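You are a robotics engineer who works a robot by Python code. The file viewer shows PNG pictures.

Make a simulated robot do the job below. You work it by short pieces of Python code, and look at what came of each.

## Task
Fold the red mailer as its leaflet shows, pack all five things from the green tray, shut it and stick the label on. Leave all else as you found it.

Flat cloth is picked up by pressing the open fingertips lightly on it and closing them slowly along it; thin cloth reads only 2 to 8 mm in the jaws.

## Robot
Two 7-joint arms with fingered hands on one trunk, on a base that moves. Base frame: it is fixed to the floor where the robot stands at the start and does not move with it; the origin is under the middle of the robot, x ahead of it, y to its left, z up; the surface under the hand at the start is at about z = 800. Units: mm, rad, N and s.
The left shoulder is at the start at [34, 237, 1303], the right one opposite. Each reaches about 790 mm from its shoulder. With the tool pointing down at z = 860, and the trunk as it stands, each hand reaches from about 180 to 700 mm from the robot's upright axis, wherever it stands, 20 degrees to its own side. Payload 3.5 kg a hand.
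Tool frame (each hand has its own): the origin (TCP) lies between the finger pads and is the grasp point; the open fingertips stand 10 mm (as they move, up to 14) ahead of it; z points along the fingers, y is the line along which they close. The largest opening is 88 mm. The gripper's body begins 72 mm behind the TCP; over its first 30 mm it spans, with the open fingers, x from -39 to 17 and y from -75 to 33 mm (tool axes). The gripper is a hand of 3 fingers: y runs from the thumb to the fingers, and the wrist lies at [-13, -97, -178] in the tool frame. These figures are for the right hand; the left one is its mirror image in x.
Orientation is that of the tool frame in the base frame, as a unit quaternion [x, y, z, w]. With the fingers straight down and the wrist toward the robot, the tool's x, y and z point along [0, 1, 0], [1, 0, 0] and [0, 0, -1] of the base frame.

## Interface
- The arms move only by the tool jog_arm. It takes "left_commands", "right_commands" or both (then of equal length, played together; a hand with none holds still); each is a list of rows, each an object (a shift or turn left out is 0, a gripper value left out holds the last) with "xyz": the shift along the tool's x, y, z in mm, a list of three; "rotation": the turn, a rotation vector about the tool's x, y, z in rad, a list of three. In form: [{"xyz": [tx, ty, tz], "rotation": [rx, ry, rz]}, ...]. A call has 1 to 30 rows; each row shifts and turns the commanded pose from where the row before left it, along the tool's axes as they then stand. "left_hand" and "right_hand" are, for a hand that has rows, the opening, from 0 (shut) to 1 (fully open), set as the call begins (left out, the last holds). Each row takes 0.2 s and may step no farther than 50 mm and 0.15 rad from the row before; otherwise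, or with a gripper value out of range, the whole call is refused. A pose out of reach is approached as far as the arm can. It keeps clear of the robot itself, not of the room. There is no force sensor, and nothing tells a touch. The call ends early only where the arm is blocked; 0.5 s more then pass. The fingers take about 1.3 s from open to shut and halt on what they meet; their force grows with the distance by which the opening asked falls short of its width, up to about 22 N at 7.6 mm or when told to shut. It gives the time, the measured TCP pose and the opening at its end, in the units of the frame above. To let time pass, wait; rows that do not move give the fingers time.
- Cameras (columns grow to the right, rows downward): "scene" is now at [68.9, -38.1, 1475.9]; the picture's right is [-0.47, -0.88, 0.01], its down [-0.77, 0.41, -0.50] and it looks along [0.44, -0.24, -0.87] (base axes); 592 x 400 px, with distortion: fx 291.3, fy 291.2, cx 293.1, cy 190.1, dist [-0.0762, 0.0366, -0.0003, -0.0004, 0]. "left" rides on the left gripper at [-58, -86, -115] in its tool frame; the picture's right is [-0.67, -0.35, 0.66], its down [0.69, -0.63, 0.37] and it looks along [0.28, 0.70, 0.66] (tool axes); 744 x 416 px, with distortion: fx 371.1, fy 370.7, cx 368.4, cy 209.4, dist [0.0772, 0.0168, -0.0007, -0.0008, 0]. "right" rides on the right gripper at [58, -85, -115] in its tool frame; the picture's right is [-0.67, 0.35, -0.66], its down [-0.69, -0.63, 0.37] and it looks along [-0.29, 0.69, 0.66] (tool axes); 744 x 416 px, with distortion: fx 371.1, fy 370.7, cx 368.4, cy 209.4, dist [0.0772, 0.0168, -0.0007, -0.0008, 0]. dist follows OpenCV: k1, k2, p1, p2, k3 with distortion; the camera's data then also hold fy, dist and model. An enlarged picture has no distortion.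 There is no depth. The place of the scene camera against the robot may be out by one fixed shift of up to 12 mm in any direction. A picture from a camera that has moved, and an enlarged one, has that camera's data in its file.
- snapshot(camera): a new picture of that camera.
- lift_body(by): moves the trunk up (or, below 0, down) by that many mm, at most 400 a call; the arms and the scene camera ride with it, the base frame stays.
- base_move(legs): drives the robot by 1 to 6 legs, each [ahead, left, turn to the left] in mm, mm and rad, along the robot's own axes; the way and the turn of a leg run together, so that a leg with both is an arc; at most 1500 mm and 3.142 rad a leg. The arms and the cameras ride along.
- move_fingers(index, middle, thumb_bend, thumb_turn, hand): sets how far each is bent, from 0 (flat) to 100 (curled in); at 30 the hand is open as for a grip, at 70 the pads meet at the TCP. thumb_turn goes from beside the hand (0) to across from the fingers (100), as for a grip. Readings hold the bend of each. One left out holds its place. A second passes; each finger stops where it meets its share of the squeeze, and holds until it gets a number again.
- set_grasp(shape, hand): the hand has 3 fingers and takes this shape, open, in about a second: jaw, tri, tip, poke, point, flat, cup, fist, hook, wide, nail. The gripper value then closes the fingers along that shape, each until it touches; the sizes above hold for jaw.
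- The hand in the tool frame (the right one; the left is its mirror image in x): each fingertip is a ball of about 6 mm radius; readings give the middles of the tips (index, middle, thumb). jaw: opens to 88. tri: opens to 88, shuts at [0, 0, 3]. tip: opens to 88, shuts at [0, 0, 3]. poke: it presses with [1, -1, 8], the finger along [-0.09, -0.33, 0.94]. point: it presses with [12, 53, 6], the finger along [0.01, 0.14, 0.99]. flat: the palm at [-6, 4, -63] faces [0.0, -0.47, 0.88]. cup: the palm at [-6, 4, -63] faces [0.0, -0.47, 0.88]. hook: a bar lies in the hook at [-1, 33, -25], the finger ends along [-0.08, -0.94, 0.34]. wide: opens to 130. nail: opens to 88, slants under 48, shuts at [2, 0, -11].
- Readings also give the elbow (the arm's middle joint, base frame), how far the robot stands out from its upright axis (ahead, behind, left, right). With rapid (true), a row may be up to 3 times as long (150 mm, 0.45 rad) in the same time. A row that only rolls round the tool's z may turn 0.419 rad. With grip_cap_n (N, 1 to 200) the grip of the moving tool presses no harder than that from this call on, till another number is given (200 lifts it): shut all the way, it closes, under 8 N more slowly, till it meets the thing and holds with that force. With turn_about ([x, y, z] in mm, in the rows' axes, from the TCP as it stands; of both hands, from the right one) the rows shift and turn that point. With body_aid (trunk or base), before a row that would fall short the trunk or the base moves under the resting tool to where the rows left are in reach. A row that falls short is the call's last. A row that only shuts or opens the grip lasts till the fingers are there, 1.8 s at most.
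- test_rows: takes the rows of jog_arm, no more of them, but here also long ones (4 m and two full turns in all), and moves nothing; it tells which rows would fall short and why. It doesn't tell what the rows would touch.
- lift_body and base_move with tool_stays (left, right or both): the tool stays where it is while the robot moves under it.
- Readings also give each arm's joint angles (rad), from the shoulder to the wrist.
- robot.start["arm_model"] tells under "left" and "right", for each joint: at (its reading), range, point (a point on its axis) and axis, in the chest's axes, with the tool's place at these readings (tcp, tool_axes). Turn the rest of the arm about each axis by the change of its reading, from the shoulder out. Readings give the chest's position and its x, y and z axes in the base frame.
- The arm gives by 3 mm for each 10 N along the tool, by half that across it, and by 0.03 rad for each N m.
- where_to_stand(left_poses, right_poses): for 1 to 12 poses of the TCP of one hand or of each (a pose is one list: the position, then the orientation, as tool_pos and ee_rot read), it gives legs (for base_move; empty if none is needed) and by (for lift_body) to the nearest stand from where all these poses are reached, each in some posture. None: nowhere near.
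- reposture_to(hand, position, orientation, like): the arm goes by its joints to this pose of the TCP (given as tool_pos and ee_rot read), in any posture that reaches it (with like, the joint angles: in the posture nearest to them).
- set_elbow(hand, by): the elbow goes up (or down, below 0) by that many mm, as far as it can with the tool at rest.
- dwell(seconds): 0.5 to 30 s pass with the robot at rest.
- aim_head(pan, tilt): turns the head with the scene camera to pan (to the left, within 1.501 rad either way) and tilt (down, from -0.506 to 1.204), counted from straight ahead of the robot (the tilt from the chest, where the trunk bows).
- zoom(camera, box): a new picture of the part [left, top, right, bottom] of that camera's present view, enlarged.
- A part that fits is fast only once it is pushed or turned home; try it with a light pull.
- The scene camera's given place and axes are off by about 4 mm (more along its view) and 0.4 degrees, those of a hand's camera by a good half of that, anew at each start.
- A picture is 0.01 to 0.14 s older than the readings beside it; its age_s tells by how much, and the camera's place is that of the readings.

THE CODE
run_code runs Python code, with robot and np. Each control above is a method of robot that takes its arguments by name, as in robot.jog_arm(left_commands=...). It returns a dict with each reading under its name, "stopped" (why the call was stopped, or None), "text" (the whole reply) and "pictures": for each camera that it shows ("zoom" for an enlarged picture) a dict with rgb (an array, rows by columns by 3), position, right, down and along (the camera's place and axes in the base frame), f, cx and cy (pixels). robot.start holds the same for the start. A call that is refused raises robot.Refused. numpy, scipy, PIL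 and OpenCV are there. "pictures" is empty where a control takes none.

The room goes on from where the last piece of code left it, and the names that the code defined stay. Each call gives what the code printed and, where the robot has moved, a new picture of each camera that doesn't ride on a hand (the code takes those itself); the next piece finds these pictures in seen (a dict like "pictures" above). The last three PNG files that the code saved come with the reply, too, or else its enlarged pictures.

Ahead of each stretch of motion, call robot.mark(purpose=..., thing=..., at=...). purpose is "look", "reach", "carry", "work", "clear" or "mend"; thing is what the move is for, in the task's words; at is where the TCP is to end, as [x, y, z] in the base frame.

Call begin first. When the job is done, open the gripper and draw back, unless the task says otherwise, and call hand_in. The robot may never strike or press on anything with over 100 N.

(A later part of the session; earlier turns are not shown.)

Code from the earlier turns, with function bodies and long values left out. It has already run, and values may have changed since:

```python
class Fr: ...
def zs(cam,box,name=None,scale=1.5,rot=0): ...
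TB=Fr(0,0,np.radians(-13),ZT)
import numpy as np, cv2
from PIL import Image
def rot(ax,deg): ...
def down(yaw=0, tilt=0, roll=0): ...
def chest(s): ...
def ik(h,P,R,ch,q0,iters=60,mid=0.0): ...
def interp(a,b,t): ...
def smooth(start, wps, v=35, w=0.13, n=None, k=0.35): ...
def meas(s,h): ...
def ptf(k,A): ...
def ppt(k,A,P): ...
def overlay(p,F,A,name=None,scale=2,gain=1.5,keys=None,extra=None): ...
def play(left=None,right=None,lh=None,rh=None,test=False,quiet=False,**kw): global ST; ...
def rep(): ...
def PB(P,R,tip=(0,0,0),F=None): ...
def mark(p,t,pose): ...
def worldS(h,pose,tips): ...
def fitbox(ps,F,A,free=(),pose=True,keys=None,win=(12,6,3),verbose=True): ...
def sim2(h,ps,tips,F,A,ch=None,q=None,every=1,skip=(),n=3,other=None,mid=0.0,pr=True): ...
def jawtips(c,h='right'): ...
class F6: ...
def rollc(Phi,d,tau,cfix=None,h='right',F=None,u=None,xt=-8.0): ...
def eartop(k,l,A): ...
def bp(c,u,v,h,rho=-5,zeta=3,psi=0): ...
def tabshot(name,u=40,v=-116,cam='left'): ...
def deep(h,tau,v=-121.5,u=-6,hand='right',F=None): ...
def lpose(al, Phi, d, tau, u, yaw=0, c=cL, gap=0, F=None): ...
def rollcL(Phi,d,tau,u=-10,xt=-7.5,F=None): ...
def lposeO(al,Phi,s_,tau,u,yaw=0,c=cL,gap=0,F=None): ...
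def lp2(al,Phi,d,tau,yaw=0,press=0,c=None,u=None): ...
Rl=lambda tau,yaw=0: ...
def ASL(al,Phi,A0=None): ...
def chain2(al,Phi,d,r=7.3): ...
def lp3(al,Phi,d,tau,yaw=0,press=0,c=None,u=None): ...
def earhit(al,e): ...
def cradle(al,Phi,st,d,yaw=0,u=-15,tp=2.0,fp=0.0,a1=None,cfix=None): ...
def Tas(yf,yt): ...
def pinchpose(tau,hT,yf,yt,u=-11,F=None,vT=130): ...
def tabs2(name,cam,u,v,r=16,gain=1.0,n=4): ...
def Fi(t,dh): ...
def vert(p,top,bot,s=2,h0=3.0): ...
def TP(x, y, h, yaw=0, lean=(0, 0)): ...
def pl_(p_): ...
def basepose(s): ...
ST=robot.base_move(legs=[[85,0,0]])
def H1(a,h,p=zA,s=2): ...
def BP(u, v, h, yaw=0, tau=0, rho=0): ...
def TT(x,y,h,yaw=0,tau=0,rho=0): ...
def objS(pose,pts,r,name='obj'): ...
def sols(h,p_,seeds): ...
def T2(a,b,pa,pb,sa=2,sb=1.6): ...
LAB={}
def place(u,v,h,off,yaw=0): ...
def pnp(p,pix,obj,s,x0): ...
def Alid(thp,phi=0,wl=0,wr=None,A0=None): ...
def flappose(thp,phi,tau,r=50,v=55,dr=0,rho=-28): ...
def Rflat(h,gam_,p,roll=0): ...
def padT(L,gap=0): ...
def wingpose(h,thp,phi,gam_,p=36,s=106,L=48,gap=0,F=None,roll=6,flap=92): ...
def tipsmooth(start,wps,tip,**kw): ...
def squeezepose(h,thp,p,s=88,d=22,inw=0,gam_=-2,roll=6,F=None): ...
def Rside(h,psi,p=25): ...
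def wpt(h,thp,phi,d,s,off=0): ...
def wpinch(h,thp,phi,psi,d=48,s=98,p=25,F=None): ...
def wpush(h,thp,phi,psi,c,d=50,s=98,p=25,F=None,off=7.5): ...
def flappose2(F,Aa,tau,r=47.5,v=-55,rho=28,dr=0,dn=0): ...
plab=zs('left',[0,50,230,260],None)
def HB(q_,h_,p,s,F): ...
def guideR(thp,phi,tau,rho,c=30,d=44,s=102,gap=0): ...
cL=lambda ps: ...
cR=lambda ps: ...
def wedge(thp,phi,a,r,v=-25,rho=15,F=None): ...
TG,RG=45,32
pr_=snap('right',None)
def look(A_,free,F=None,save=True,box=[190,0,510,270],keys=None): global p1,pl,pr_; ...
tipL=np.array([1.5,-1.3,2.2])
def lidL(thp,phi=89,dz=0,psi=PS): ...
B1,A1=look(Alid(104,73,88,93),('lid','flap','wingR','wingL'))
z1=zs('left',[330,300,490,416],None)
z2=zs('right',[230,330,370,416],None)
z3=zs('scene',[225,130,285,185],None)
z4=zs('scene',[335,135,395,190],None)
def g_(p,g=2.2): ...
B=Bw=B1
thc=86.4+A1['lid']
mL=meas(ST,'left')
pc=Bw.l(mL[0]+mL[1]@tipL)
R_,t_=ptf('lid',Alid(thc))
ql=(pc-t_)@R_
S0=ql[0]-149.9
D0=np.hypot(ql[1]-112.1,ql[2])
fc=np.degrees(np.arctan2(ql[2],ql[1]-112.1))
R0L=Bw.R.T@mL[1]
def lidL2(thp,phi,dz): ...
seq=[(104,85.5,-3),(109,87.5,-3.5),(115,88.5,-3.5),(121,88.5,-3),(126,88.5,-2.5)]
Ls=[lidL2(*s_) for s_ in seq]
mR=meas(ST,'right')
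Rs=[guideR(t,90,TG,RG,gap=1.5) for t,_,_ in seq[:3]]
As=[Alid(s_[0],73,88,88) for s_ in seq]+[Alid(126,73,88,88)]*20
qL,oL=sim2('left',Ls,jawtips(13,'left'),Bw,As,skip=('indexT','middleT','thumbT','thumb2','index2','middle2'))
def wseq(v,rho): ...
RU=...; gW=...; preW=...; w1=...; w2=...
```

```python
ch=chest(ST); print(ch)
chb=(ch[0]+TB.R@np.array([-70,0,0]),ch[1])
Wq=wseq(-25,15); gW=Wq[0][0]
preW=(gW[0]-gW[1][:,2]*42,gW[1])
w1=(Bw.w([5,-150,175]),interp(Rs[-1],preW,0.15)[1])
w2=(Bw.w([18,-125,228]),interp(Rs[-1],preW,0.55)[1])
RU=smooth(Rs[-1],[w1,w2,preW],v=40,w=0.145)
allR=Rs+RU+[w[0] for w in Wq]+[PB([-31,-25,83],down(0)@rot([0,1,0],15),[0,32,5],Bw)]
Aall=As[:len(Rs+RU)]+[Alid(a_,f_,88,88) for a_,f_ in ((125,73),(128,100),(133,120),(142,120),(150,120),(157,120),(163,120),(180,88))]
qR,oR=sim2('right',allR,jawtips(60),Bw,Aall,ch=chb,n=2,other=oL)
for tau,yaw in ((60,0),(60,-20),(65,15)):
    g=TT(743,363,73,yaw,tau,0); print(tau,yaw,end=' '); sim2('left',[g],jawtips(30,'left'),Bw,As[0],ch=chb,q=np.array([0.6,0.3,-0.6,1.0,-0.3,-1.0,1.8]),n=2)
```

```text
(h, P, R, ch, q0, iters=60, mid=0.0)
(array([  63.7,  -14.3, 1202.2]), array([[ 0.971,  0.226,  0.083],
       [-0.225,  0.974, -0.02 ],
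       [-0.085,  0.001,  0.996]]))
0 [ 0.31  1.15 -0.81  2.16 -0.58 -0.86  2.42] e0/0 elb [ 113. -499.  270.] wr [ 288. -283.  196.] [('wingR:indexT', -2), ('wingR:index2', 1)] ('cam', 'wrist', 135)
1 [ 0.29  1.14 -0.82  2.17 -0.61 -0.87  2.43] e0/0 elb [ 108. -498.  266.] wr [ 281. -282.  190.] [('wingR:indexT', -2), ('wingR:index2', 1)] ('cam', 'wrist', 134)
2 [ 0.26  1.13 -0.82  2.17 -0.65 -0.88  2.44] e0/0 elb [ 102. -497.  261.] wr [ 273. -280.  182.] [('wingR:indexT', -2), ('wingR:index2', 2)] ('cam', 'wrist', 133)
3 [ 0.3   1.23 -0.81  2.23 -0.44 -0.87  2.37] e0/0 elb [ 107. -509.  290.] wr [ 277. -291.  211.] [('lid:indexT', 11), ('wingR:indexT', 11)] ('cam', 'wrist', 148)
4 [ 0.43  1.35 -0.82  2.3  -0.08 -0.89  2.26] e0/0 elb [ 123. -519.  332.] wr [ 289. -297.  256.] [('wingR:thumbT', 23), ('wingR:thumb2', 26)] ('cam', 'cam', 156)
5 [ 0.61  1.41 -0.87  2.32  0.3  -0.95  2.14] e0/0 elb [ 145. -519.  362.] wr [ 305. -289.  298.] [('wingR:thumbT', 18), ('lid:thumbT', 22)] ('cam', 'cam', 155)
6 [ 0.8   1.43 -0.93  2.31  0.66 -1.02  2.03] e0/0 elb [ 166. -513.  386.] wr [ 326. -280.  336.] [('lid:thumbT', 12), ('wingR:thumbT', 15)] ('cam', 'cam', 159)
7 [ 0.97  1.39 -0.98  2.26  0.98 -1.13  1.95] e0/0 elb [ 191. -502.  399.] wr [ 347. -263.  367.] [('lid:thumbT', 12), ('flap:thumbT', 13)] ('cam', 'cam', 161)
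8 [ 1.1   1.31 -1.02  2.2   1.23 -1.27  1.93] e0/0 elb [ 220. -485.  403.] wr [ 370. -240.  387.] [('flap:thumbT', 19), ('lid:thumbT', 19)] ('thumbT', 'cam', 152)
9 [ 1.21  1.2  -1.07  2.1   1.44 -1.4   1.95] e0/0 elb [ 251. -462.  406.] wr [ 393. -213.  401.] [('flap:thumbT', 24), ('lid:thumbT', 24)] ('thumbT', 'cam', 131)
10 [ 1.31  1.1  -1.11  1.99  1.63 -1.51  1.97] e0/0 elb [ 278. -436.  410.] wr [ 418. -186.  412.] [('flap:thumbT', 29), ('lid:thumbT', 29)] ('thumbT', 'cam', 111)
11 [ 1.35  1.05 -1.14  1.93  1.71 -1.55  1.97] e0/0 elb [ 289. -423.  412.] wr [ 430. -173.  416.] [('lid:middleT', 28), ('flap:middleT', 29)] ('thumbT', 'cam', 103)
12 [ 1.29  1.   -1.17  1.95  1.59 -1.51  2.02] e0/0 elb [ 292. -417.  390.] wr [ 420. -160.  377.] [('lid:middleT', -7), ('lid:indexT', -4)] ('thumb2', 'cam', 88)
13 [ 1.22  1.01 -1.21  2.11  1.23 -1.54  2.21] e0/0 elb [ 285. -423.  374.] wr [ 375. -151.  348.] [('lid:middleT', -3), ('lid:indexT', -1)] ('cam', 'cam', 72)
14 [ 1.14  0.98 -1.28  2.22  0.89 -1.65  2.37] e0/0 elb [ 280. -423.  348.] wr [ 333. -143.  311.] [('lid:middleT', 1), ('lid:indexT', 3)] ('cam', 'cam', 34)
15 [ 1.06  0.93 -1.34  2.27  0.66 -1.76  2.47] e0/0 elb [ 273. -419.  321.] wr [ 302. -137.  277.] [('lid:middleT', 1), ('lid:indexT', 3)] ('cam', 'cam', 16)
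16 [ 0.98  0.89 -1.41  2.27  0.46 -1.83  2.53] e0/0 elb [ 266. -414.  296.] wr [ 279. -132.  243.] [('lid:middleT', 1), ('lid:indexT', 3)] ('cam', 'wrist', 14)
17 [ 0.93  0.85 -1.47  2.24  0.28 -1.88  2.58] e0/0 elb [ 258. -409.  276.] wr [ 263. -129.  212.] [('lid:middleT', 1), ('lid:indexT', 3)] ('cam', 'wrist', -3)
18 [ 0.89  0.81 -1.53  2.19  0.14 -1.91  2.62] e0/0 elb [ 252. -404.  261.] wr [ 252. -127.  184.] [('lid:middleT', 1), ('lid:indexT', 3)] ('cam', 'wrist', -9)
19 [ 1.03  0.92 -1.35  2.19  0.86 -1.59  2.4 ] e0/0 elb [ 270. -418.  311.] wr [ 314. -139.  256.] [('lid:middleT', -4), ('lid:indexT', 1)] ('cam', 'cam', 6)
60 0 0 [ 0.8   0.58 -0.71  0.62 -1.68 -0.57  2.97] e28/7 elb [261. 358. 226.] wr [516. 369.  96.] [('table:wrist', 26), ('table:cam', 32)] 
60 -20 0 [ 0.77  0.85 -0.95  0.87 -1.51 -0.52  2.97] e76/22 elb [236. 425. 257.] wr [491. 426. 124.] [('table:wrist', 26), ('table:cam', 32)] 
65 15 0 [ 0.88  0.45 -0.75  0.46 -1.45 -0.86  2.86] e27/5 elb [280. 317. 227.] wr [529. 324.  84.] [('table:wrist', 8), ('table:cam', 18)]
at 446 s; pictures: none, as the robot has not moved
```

```python
zl=zs('left',[225,70,375,180],None); Image.fromarray(cv2.resize(g_(zl,1.3),None,fx=1.3,fy=1.3,interpolation=cv2.INTER_CUBIC)).save('a.png')
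zsn=zs('scene',[80,50,170,120],None); Image.fromarray(cv2.resize(g_(zsn,1.4),None,fx=1.5,fy=1.5,interpolation=cv2.INTER_CUBIC)).save('b.png')
Image.fromarray(cv2.resize(g_(plab,1.4),None,fx=1.3,fy=1.3,interpolation=cv2.INTER_CUBIC)).save('c.png')
print(LAB)
```

```text
{'fr': ([844.9, 318.4, 73.7], 0.3), 'fl': ([849.1, 394.7, 73.7], 0.1), 'nr': ([731.6, 324.9, 72.4], 0.4), 'bar end': ([758.1, 311.3, 70.4], 0.8), 'top fr': ([765.8, 303.2, 69.7], 0.7), 'bot fr': ([763.6, 302.3, -0.3], 0.6)}
at 446 s; pictures: a.png, b.png, c.png
```

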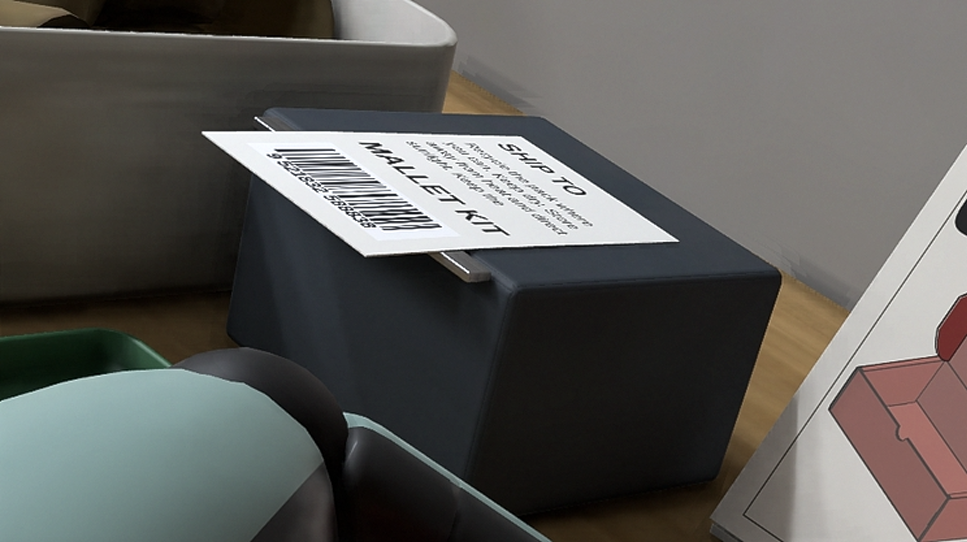

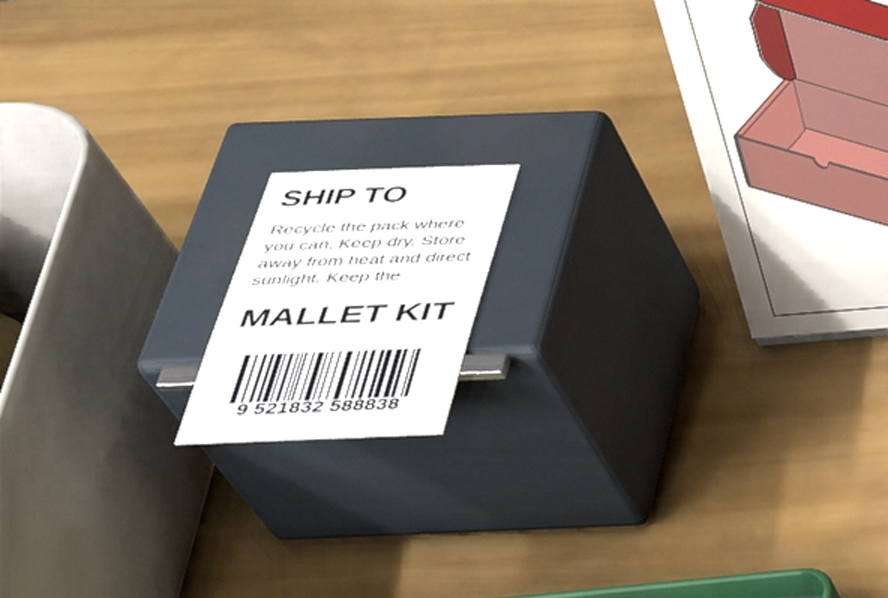

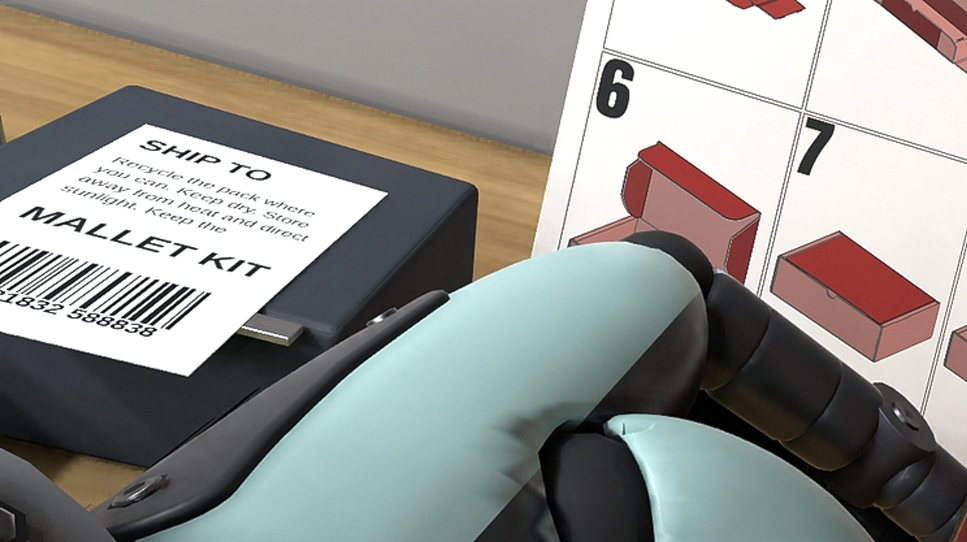

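```python
mark('work','lid of the red mailer (step back for room to shut it)',meas(ST,'right'))
mL0=meas(ST,'left'); mR0=meas(ST,'right')
ST=robot.base_move(legs=[[-55,0,0]],tool_stays='both'); print(ST['stopped'],ST['robot x, y, heading'])
rep()
print(Bw.l(mL0[0]),Bw.l(mR0[0]))
B1,A1=look(A1,('lid','flap','wingR','wingL'),box=[190,0,490,230])
print(Bw.l(B1.o), 86.4+A1['lid'])
```

```text
None [13.5, -3.5, -0.227]
left B [ 18.5 120.9 158.6] err [-2.7  0.1  2. ] rot [-0.1 -0.2  0.1] w 0.0 bend [71.0, 71.0, 69.0, 100.0]
    tips [[25.1, 122.2, 162.8], [17.3, 124.2, 148.5], [18.2, 113.6, 157.0]] tool [[-6.1, 3.3, 3.7], [10.2, 2.2, 2.4], [0.3, -7.2, 2.1]] 
    q [0.456, 0.119, -0.773, 1.847, -0.269, -1.682, 2.831] elb [182. 245. 125.]
right B [  17.6 -120.1  160.9] err [-0.4 -0.2 -2.3] rot [ 0.3 -0.  -0.1] w 22.7 bend [60.0, 60.0, 60.0, 100.0]
    tips [[29.5, -114.4, 172.3], [35.0, -127.4, 168.1], [5.4, -118.1, 146.6]] tool [[5.1, 16.3, 3.5], [-9.6, 17.6, 2.8], [0.5, -18.8, 2.0]] 
    q [0.29, 1.122, -0.819, 2.218, -0.538, -0.956, 2.379] elb [ 125. -500.  258.]
[ 19.832 120.182 158.6  ] [  17.771 -120.3    161.1  ]
fit n 395 med 0.39 TB [487.3 -87.6] ang -11.46 {'lid': np.float64(13.9), 'flap': np.float64(73.0), 'wingR': np.float64(98.4), 'wingL': np.float64(82.8)}
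[ 0.145 -0.102  0.   ] 100.26155073502201
at 448 s; pictures: scene, a.png, b.png, c.png
```

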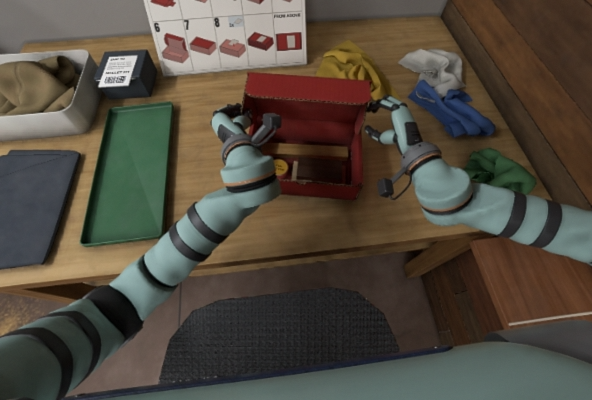

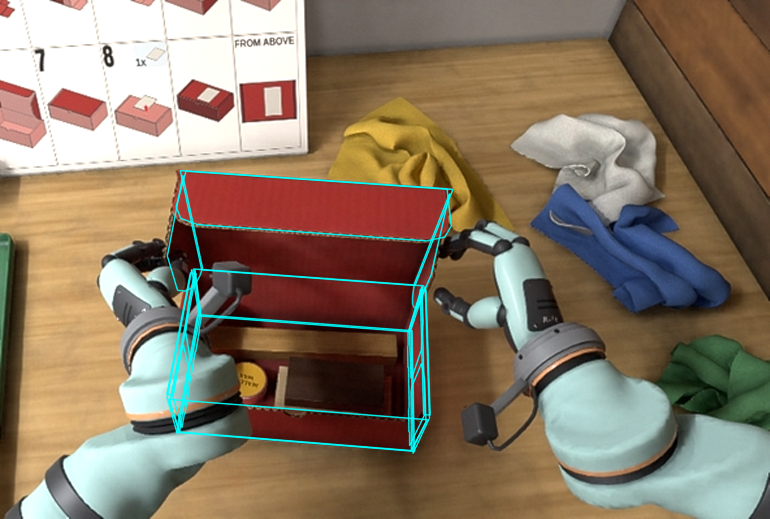

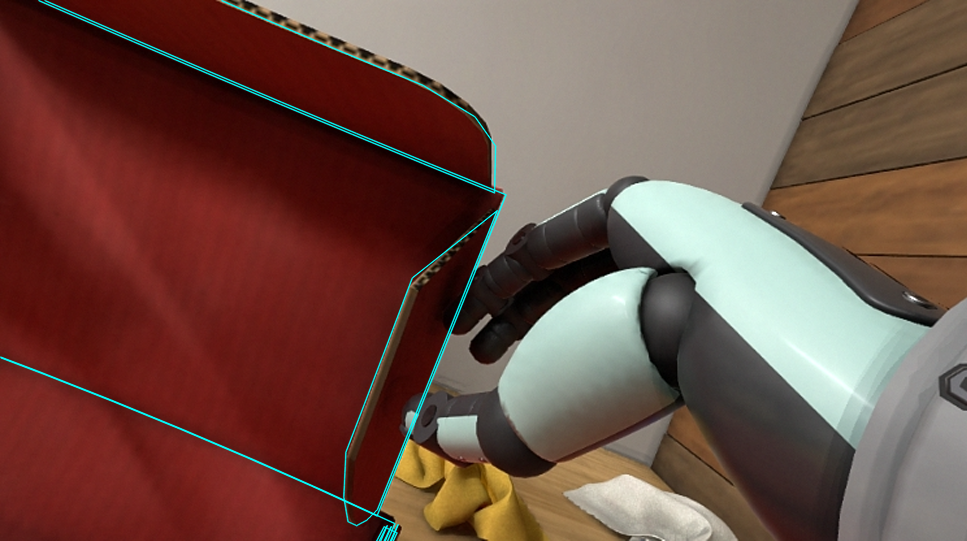

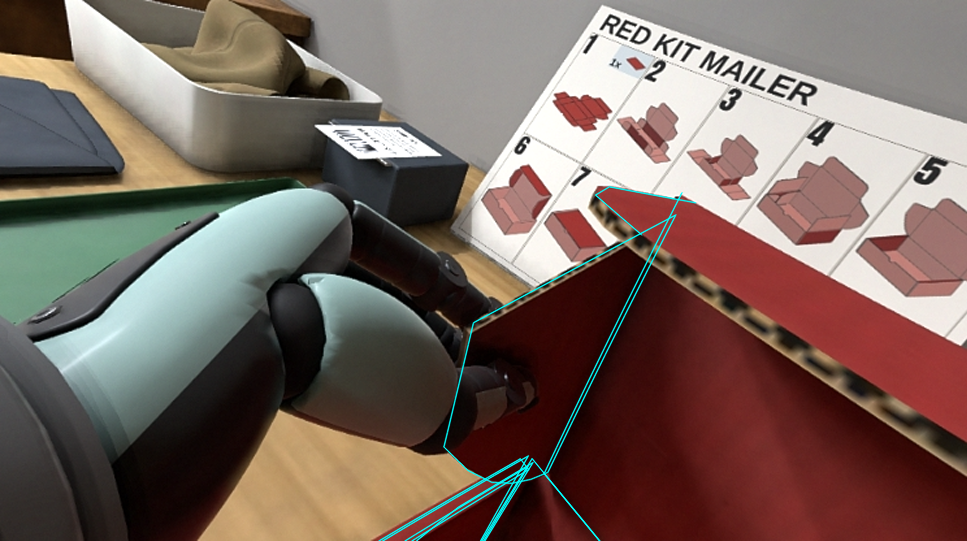

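```python
mark('work','lid of the red mailer (lower it, wings inside)',Ls[-1])
Rs=[guideR(t-1.5,90,TG,RG,gap=2.5) for t,_,_ in seq[:4]]
Rout=[interp(Rs[-1],w1,0.45)]
play(left=cL(Ls),right=cR(Rs+Rout))
B1,A1=look(Alid(123,73,87,86),('lid','flap','wingR','wingL'),box=[190,0,490,230])
print(Bw.l(B1.o), 86.4+A1['lid'])
```

```text
left B [-12.2 115.7 128.1] err [-1.9  2.   3.8] rot [-0.2 -0.5  0.1] w 0.0 bend [71.0, 71.0, 69.0, 100.0]
    tips [[-6.1, 117.0, 132.9], [-12.3, 118.9, 117.9], [-12.3, 108.4, 126.5]] tool [[-6.1, 3.3, 3.7], [10.2, 2.2, 2.4], [0.3, -7.2, 2.1]] 
    q [0.347, 0.166, -0.89, 1.834, -0.492, -1.602, 3.009] elb [149. 262. 114.]
right B [  -2.9 -136.5  156.5] err [-1.7  0.5 -1.6] rot [ 0.2 -0.2  0.1] w 23.1 bend [59.0, 60.0, 60.0, 100.0]
    tips [[10.9, -129.5, 167.2], [15.2, -143.1, 162.5], [-16.2, -135.2, 143.1]] tool [[5.3, 17.5, 4.3], [-9.6, 17.6, 2.8], [0.5, -18.8, 2.0]] 
    q [0.227, 1.22, -0.787, 2.281, -0.496, -0.901, 2.379] elb [ 110. -512.  283.]
fit n 429 med 0.55 TB [487.2 -91.4] ang -12.2 {'lid': np.float64(38.4), 'flap': np.float64(74.3), 'wingR': np.float64(86.7), 'wingL': np.float64(77.7)}
[ 0.737 -3.825  0.   ] 124.77313482341489
at 449 s; pictures: scene, a.png, b.png, c.png
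```

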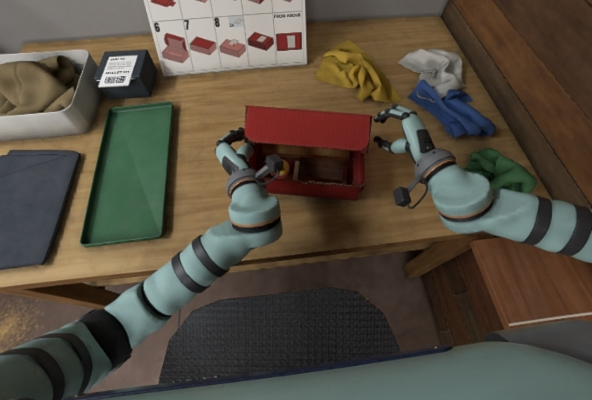

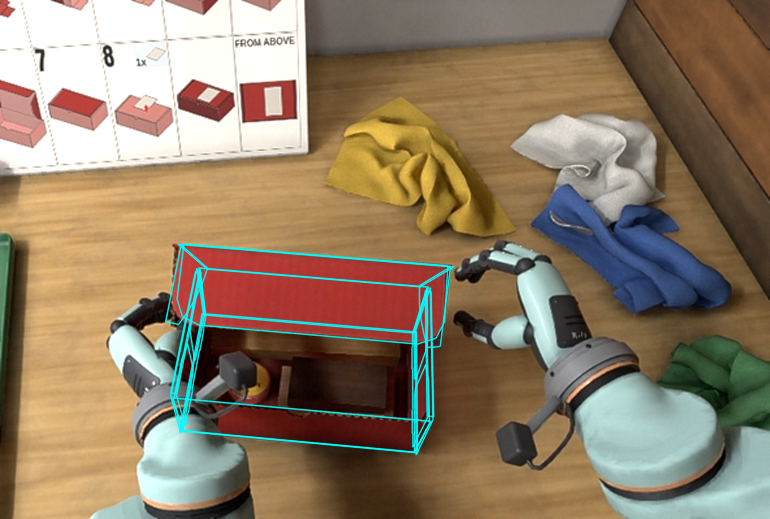

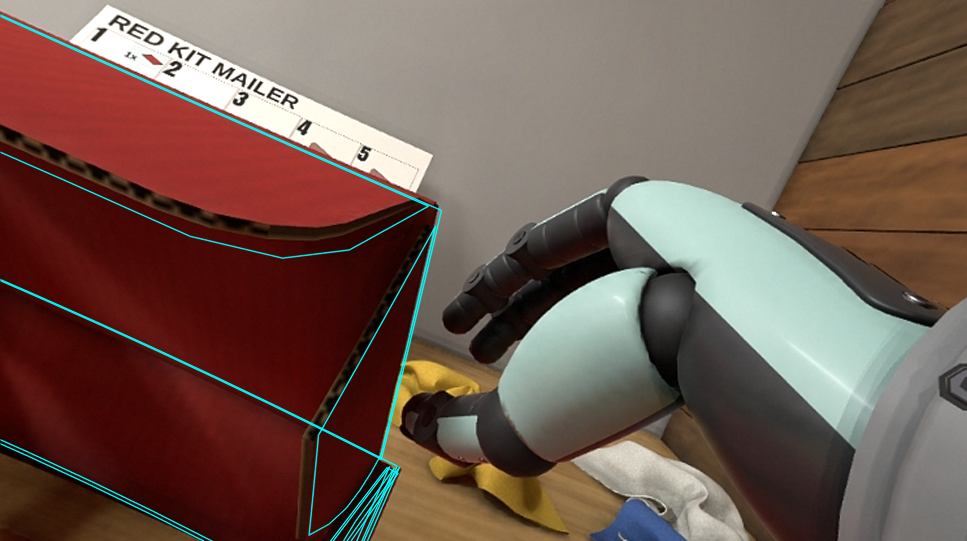

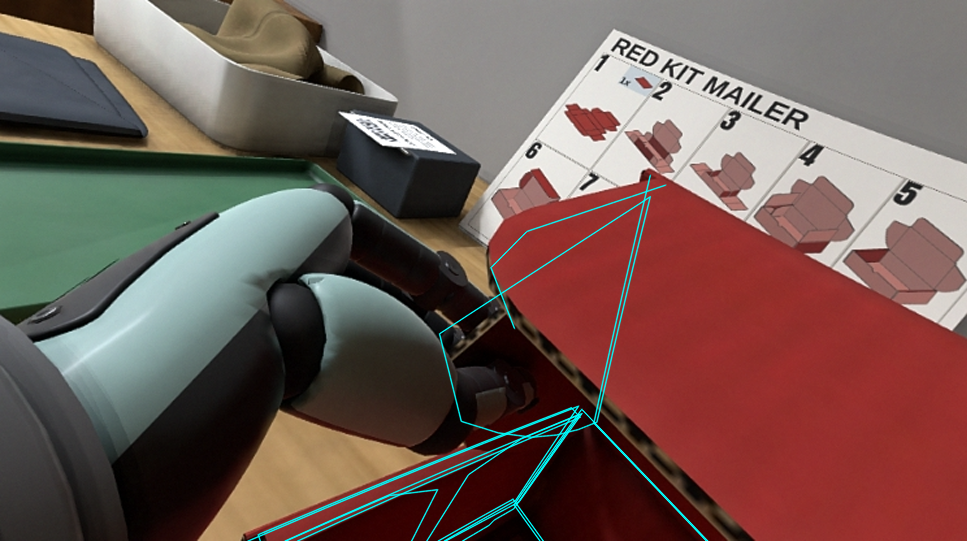

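```python
z1=zs('left',[300,270,500,416],None); z2=zs('right',[200,310,350,416],None); z3=zs('scene',[215,95,305,175],None)
Image.fromarray(g_(z1,2.0)).save('a.png'); Image.fromarray(g_(z2,2.0)).save('b.png'); overlay(z3,B1,dict(A1,wingL=86),'c.png',scale=1.5,gain=1.6,keys=['lid','flap','topL','front'])
```

```text
at 449 s; pictures: a.png, b.png, c.png
```

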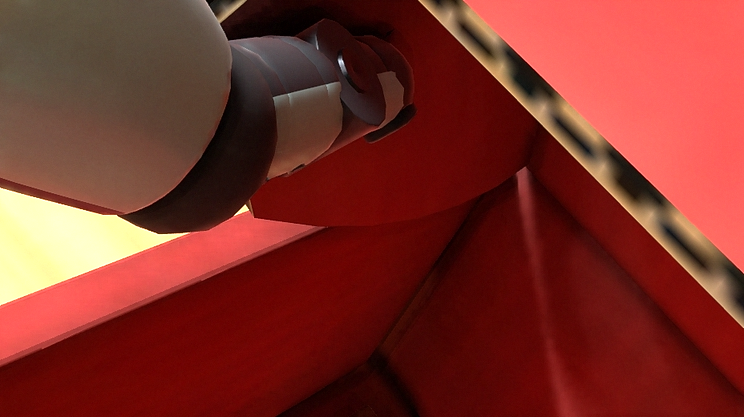

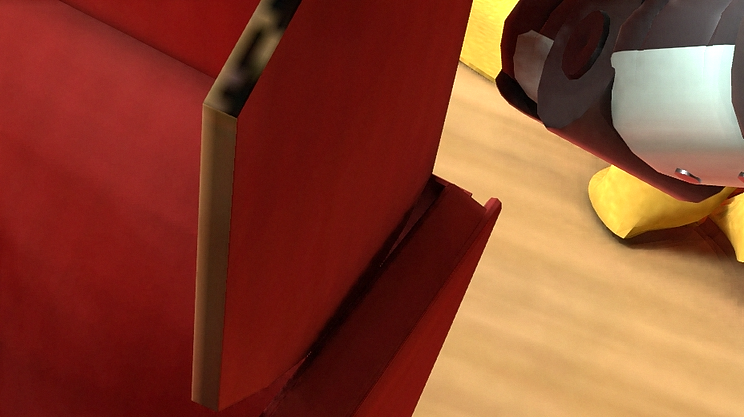

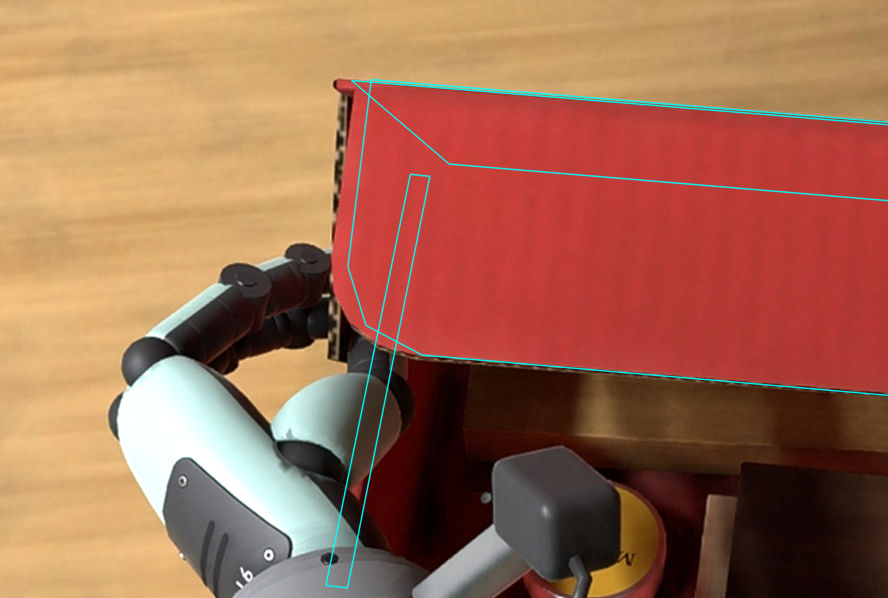

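```python
o_=B1.w([0,2.5,0]); Bw=Fr(o_[0],o_[1],B1.a,B1.o[2]); B=Bw; thc=124.8
bRr=np.array([1.0,0,1.6])
VW,RW=-25,12
gW,cW,tW=wedge(thc,72,36,38,v=VW,rho=RW); print(cW,tW)
preW=(gW[0]-gW[1][:,2]*26,gW[1])
curR=meas(ST,'right')
w1=(Bw.w([8,-150,190]),interp(curR,preW,0.2)[1])
w2=(Bw.w([16,-118,234]),interp(curR,preW,0.58)[1])
w3=(Bw.w([4,-52,228]),interp(curR,preW,0.92)[1])
RU=smooth(curR,[w1,w2,w3,preW],v=40,w=0.145)
print(len(RU),[Bw.l(p[0]).round(0).tolist() for p in RU])
oL=[worldS('left',meas(ST,'left'),jawtips(13,'left'))]
qR,oR=sim2('right',RU+[gW],jawtips(70),Bw,Alid(thc,72,86,86),other=oL[0],n=2)
play(right=cR(RU+[gW]),test=True)
```

```text
68.69419678575161 -18.21454059680341
9 [[2.0, -141.0, 169.0], [7.0, -146.0, 189.0], [11.0, -139.0, 204.0], [13.0, -129.0, 219.0], [14.0, -115.0, 230.0], [12.0, -95.0, 232.0], [7.0, -70.0, 230.0], [2.0, -44.0, 222.0], [-1.0, -31.0, 212.0]]
0 [ 0.29  1.29 -0.78  2.32 -0.29 -0.91  2.32] e0/0 elb [ 117. -519.  308.] wr [ 279. -294.  231.] [('wingR:thumbT', 17), ('wingR:thumb2', 20)] ('cam', 'cam', 153)
1 [ 0.43  1.4  -0.8   2.37  0.07 -0.94  2.22] e0/0 elb [ 134. -526.  348.] wr [ 292. -297.  276.] [('wingR:thumbT', 24), ('wingR:thumb2', 29)] ('cam', 'cam', 159)
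2 [ 0.61  1.44 -0.84  2.39  0.44 -1.01  2.11] e0/0 elb [ 155. -523.  374.] wr [ 309. -288.  315.] [('wingR:thumbT', 21), ('flap:thumbT', 25)] ('cam', 'cam', 158)
3 [ 0.8   1.44 -0.89  2.37  0.79 -1.12  2.02] e0/0 elb [ 179. -516.  390.] wr [ 330. -274.  350.] [('lid:thumbT', 16), ('flap:thumbT', 17)] ('cam', 'cam', 159)
4 [ 0.96  1.39 -0.93  2.31  1.09 -1.25  1.96] e0/0 elb [ 205. -504.  400.] wr [ 352. -257.  380.] [('flap:thumbT', 19), ('lid:thumbT', 20)] ('cam', 'cam', 161)
5 [ 1.09  1.29 -0.97  2.24  1.33 -1.4   1.97] e0/0 elb [ 237. -485.  401.] wr [ 374. -233.  398.] [('flap:thumbT', 26), ('lid:thumbT', 27)] ('thumbT', 'cam', 150)
6 [ 1.2   1.18 -1.02  2.14  1.52 -1.54  2.01] e0/0 elb [ 268. -461.  402.] wr [ 398. -205.  409.] [('flap:thumbT', 29), ('lid:thumbT', 32)] ('thumbT', 'cam', 129)
7 [ 1.29  1.07 -1.08  2.03  1.67 -1.63  2.04] e0/0 elb [ 296. -433.  403.] wr [ 422. -174.  412.] [('lid:middleT', 27), ('flap:thumbT', 28)] ('thumbT', 'cam', 106)
8 [ 1.31  1.01 -1.11  1.98  1.71 -1.66  2.06] e0/0 elb [ 308. -419.  399.] wr [ 432. -160.  405.] [('lid:middleT', 17), ('lid:indexT', 19)] ('thumbT', 'cam', 96)
9 [ 1.27  0.98 -1.14  1.99  1.64 -1.64  2.09] e0/0 elb [ 309. -415.  384.] wr [ 425. -153.  381.] [('lid:middleT', -3), ('lid:indexT', -1)] ('thumbT', 'cam', 89)
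every row is in reach
right fingertips at the last pose, as now bent (base frame): [[453.0, -220.0, 980.0], [445.0, -232.0, 977.0], [419.0, -209.0, 990.0]]
at 449 s; pictures: scene
```

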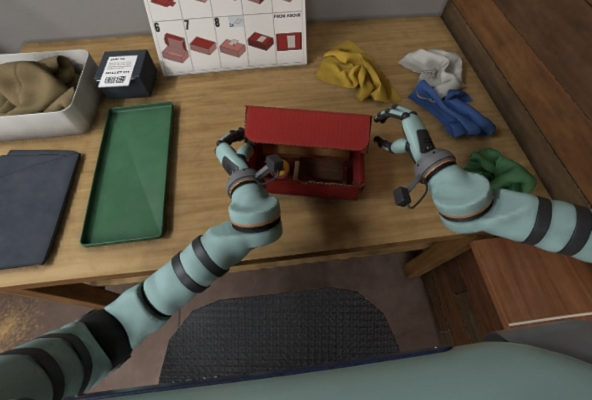

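```python
mark('reach','lid and tuck flap of the red mailer',gW)
play(right=cR(RU),rh=(70-13)/87)
B1,A1=look(Alid(thc,72,86,86),('lid','flap'),box=[190,0,490,230])
print(Bw.l(B1.o), 86.4+A1['lid'])
```

```text
left B [-14.7 116.7 127.9] err [-1.8  1.8  3.6] rot [-0.2 -0.5  0.1] w 0.0 bend [71.0, 71.0, 69.0, 100.0]
    tips [[-8.7, 118.1, 132.7], [-14.9, 120.0, 117.7], [-14.8, 109.4, 126.3]] tool [[-6.1, 3.3, 3.7], [10.2, 2.2, 2.4], [0.3, -7.2, 2.1]] 
    q [0.346, 0.166, -0.892, 1.838, -0.492, -1.604, 3.007] elb [152. 262. 118.]
right B [  0.3 -32.1 212.9] err [ 0.4 -0.7 -0.7] rot [ 0.1  0.2 -0. ] w 56.9 bend [44.0, 44.0, 44.0, 99.0]
    tips [[32.6, -27.4, 200.4], [30.8, -41.2, 197.8], [-34.6, -31.5, 221.9]] tool [[4.3, 34.6, 2.6], [-9.9, 33.7, 2.7], [0.1, -36.0, 2.5]] 
    q [1.311, 1.014, -1.101, 1.984, 1.723, -1.672, 2.07] elb [ 309. -420.  400.]
fit n 494 med 1.25 TB [484.3 -89.4] ang -10.49 {'lid': np.float64(37.9), 'flap': np.float64(69.5)}
[-3.285 -1.154  0.   ] 124.33000344686168
at 452 s; pictures: scene, a.png, b.png, c.png
```

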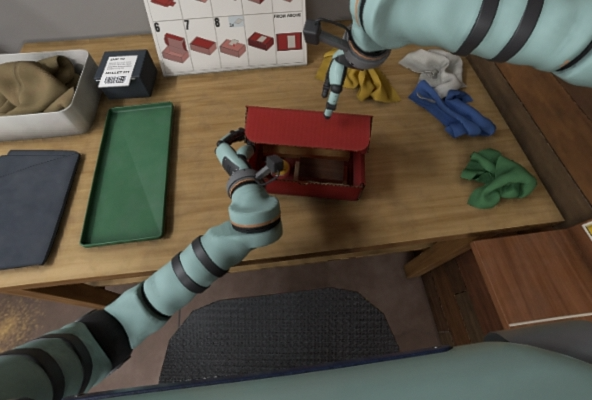

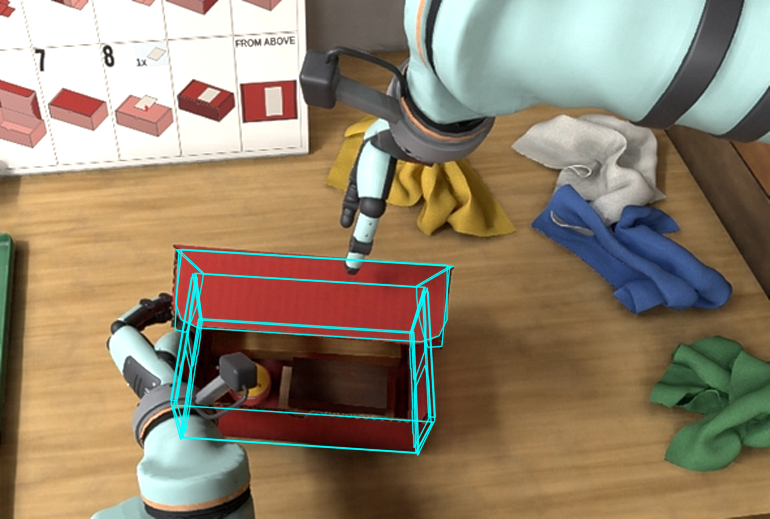

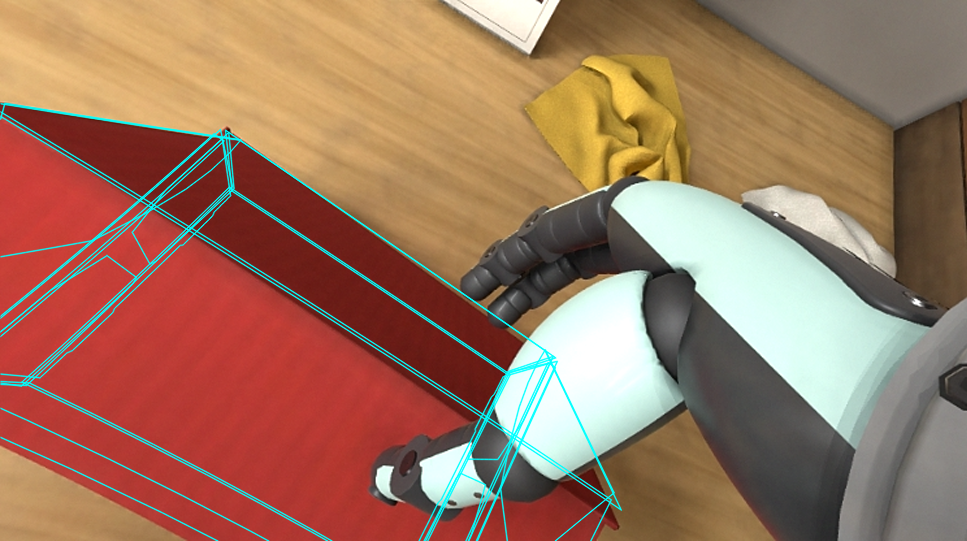

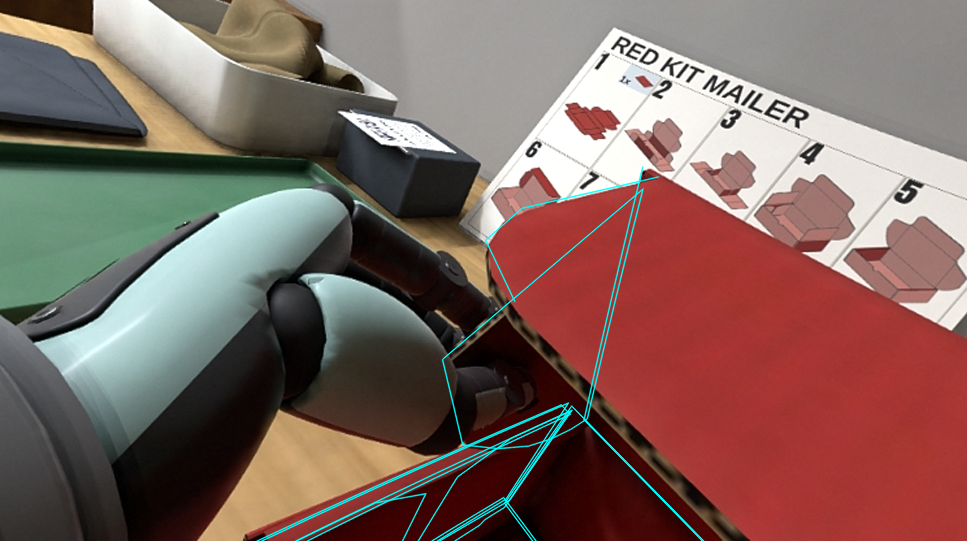

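```python
pz=zs('scene',[230,90,390,210],None)
Bs,As_=fitbox([pz],Bw,Alid(thc,72,86,86),free=('lid','flap'),keys=['front','outR','topR','lid','flap'],win=(6,3,2))
Bt,At=fitbox([pz,pr_],Bw,Alid(thc,72,86,86),free=('lid','flap'),keys=['front','outR','lid','flap'],win=(6,3,2))
for F_,A_ in ((Bw,Alid(thc,72)),(B1,A1),(Bs,As_),(Bt,At)):
    print(Bw.l(F_.w(ppt('flap',A_,[[300.5,-25,0],[367.8,-25,0]]))).round(1).tolist(), Bw.l(F_.w([81.3,-25,74.2])).round(1))
overlay(pz,Bt,At,'a.png',scale=1.6,keys=['front','outR','topR','lid','flap']); overlay(pr_,Bt,At,'b.png',scale=1.3,keys=['lid','flap']);
```

```text
fit n 210 med 0.27 TB [486.5 -91.7] ang -11.96 {'lid': np.float64(38.3), 'flap': np.float64(74.6)}
fit n 280 med 1.12 TB [483.8 -90.1] ang -11.27 {'lid': np.float64(37.5), 'flap': np.float64(74.2)}
[[-4.6, -25.0, 197.7], [-69.1, -25.0, 178.3]] [ 81.3 -25.   74.2]
[[-6.2, -26.3, 198.4], [-71.5, -28.2, 182.4]] [ 78.7 -23.7  74.2]
[[-4.9, -27.9, 197.9], [-68.4, -28.2, 175.8]] [ 80.8 -27.6  74.2]
[[-5.9, -27.0, 199.1], [-69.8, -28.0, 178.2]] [ 78.1 -25.6  74.2]
at 452 s; pictures: a.png, b.png
```

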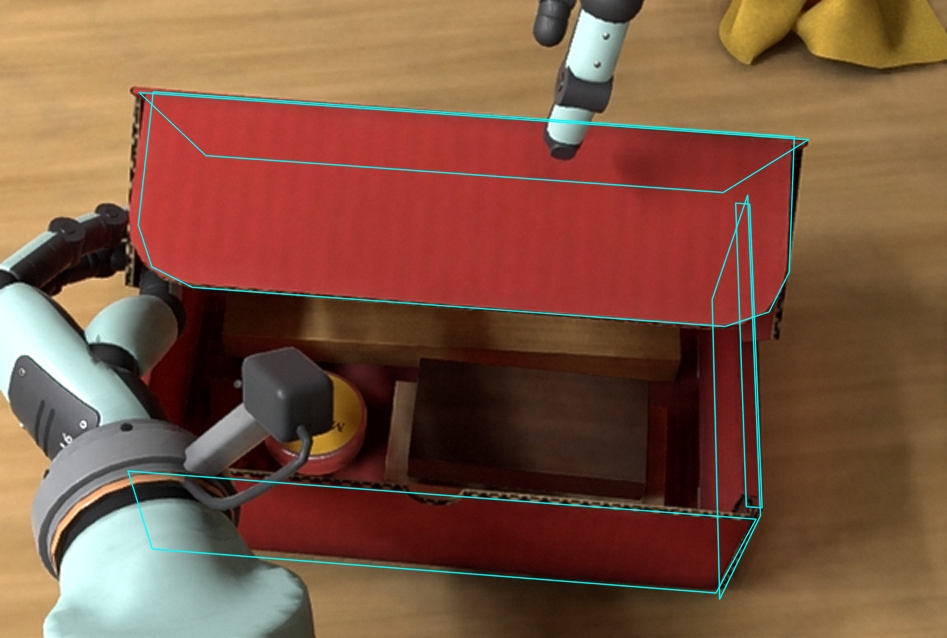

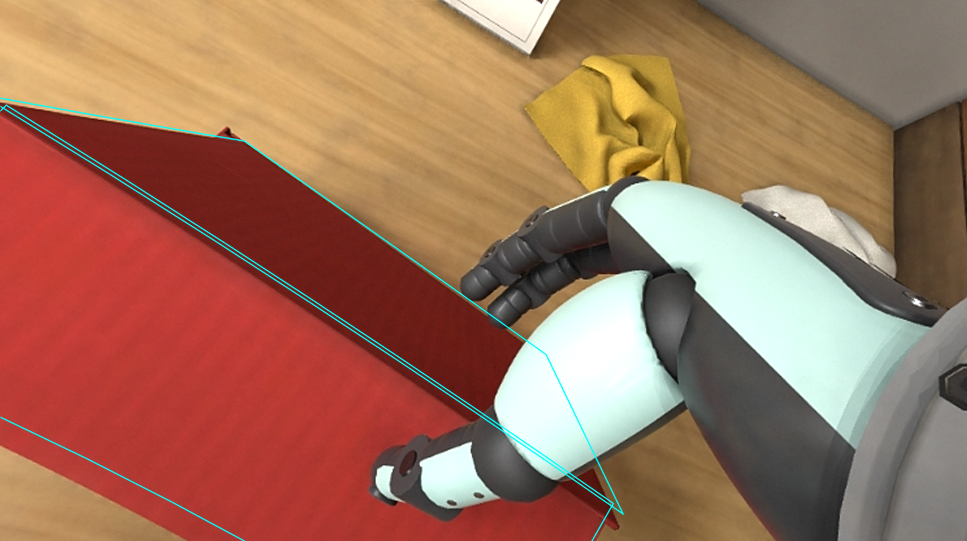

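```python
def RT(yaw,pitch,flip):
    # tool z along heading yaw (TB), pitched down; flip=True: thumb on top
    R=down(yaw)@rot([1,0,0],-(90-pitch))
    return R@rot([0,0,1],180) if flip else R
ch=chest(ST)
rng=np.random.default_rng(1)
lo,hi=np.array(robot.start['arm_model']['left']['range']).T
def allsol(h,g,n=14):
    out=[]
    for i in range(n):
        q0=np.array([0.6,0.4,-0.6,1.3,0,0,0])+np.r_[rng.normal(0,0.25,4),rng.uniform(-2.5,2.5),rng.uniform(-1.5,1.5),rng.uniform(-2.6,2.6)]
        q,e,r,pts=ik(h,g[0],g[1],ch,np.clip(q0,lo+.05,hi-.05),iters=100)
        if e<1 and r<1 and not any(np.abs(q[4:]-o[4:]).max()<0.9 for o in out): out.append(q)
    return [o.round(2).tolist() for o in out]
for flip,pitch,yaw in ((False,30,-3),(False,30,15),(True,0,-3),(True,0,-25),(True,0,20)):
    g=PB([745,362.5,72.5],RT(yaw,pitch,flip),[0,0,3],TB); print('pick',flip,pitch,yaw,allsol('left',g))
    g=PB([-45,-18,112],RT(yaw+3,20,flip),[0,0,3],Bw); print('   place',allsol('left',g))
```

```text
(h, p_, seeds)
pick False 30 -3 []
   place [[0.02, -0.17, -0.81, 1.5, 0.72, 0.76, -1.38], [0.12, -0.08, -0.92, 1.51, -1.76, -0.91, 2.09], [0.88, 0.15, -1.68, 1.52, 1.38, 1.99, -1.93]]
pick False 30 15 [[0.87, 0.44, -0.75, 0.45, -1.41, -0.79, 2.88], [0.85, 0.17, 0.56, 0.45, -0.26, 0.57, -0.22], [0.88, 0.44, -0.77, 0.45, 1.34, 0.8, -0.68], [1.21, 0.42, -2.54, 0.46, 0.2, -1.14, -2.97]]
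   place [[0.04, -0.36, -0.81, 1.27, -1.92, -1.19, 2.16], [0.03, -0.37, -0.79, 1.27, 0.55, 1.18, -1.62], [0.5, -0.11, -1.27, 1.29, -0.96, -1.81, 2.24]]
pick True 0 -3 [[0.79, 0.32, 0.23, 0.78, 0.64, -0.75, 2.97], [1.34, 0.74, -2.09, 0.8, -0.36, -0.12, -0.46], [0.83, 0.59, -0.48, 0.79, 0.9, -0.55, -2.92], [1.24, 0.78, -1.81, 0.8, 0.47, -0.12, -1.53], [0.95, 0.73, -0.97, 0.79, -2.34, 0.38, 0.32]]
   place [[1.63, 0.18, -1.73, 1.74, -2.77, 1.53, 1.48], [1.02, 0.12, -1.22, 1.74, 1.04, -2.05, -1.08], [0.48, -0.23, -0.81, 1.72, 2.16, 2.1, -0.02]]
pick True 0 -25 []
   place [[2.24, -0.01, -2.31, 1.85, 0.76, -0.6, -0.5], [0.32, -0.26, -0.65, 1.84, 2.35, 1.95, -0.52], [0.95, 0.27, -1.17, 1.86, 0.99, -1.76, -1.62], [1.54, 0.35, -1.7, 1.87, -2.79, 1.29, 1.18]]
pick True 0 20 [[1.16, -0.09, 1.46, 0.76, -0.66, -0.47, 2.97], [0.85, 0.32, -0.11, 0.75, 2.79, 0.79, 0.48], [0.92, 0.5, -0.64, 0.75, 0.32, -0.79, -1.92], [1.19, 0.65, -1.55, 0.76, -2.82, 0.67, 1.39]]
   place [[1.74, 0.0, -1.77, 1.51, -2.57, 1.64, 1.73], [1.37, 0.02, -1.46, 1.51, 1.39, -2.07, -0.47], [2.18, -0.18, -2.14, 1.5, 1.78, -1.05, -0.48]]
at 452 s; pictures: none, as the robot has not moved
```

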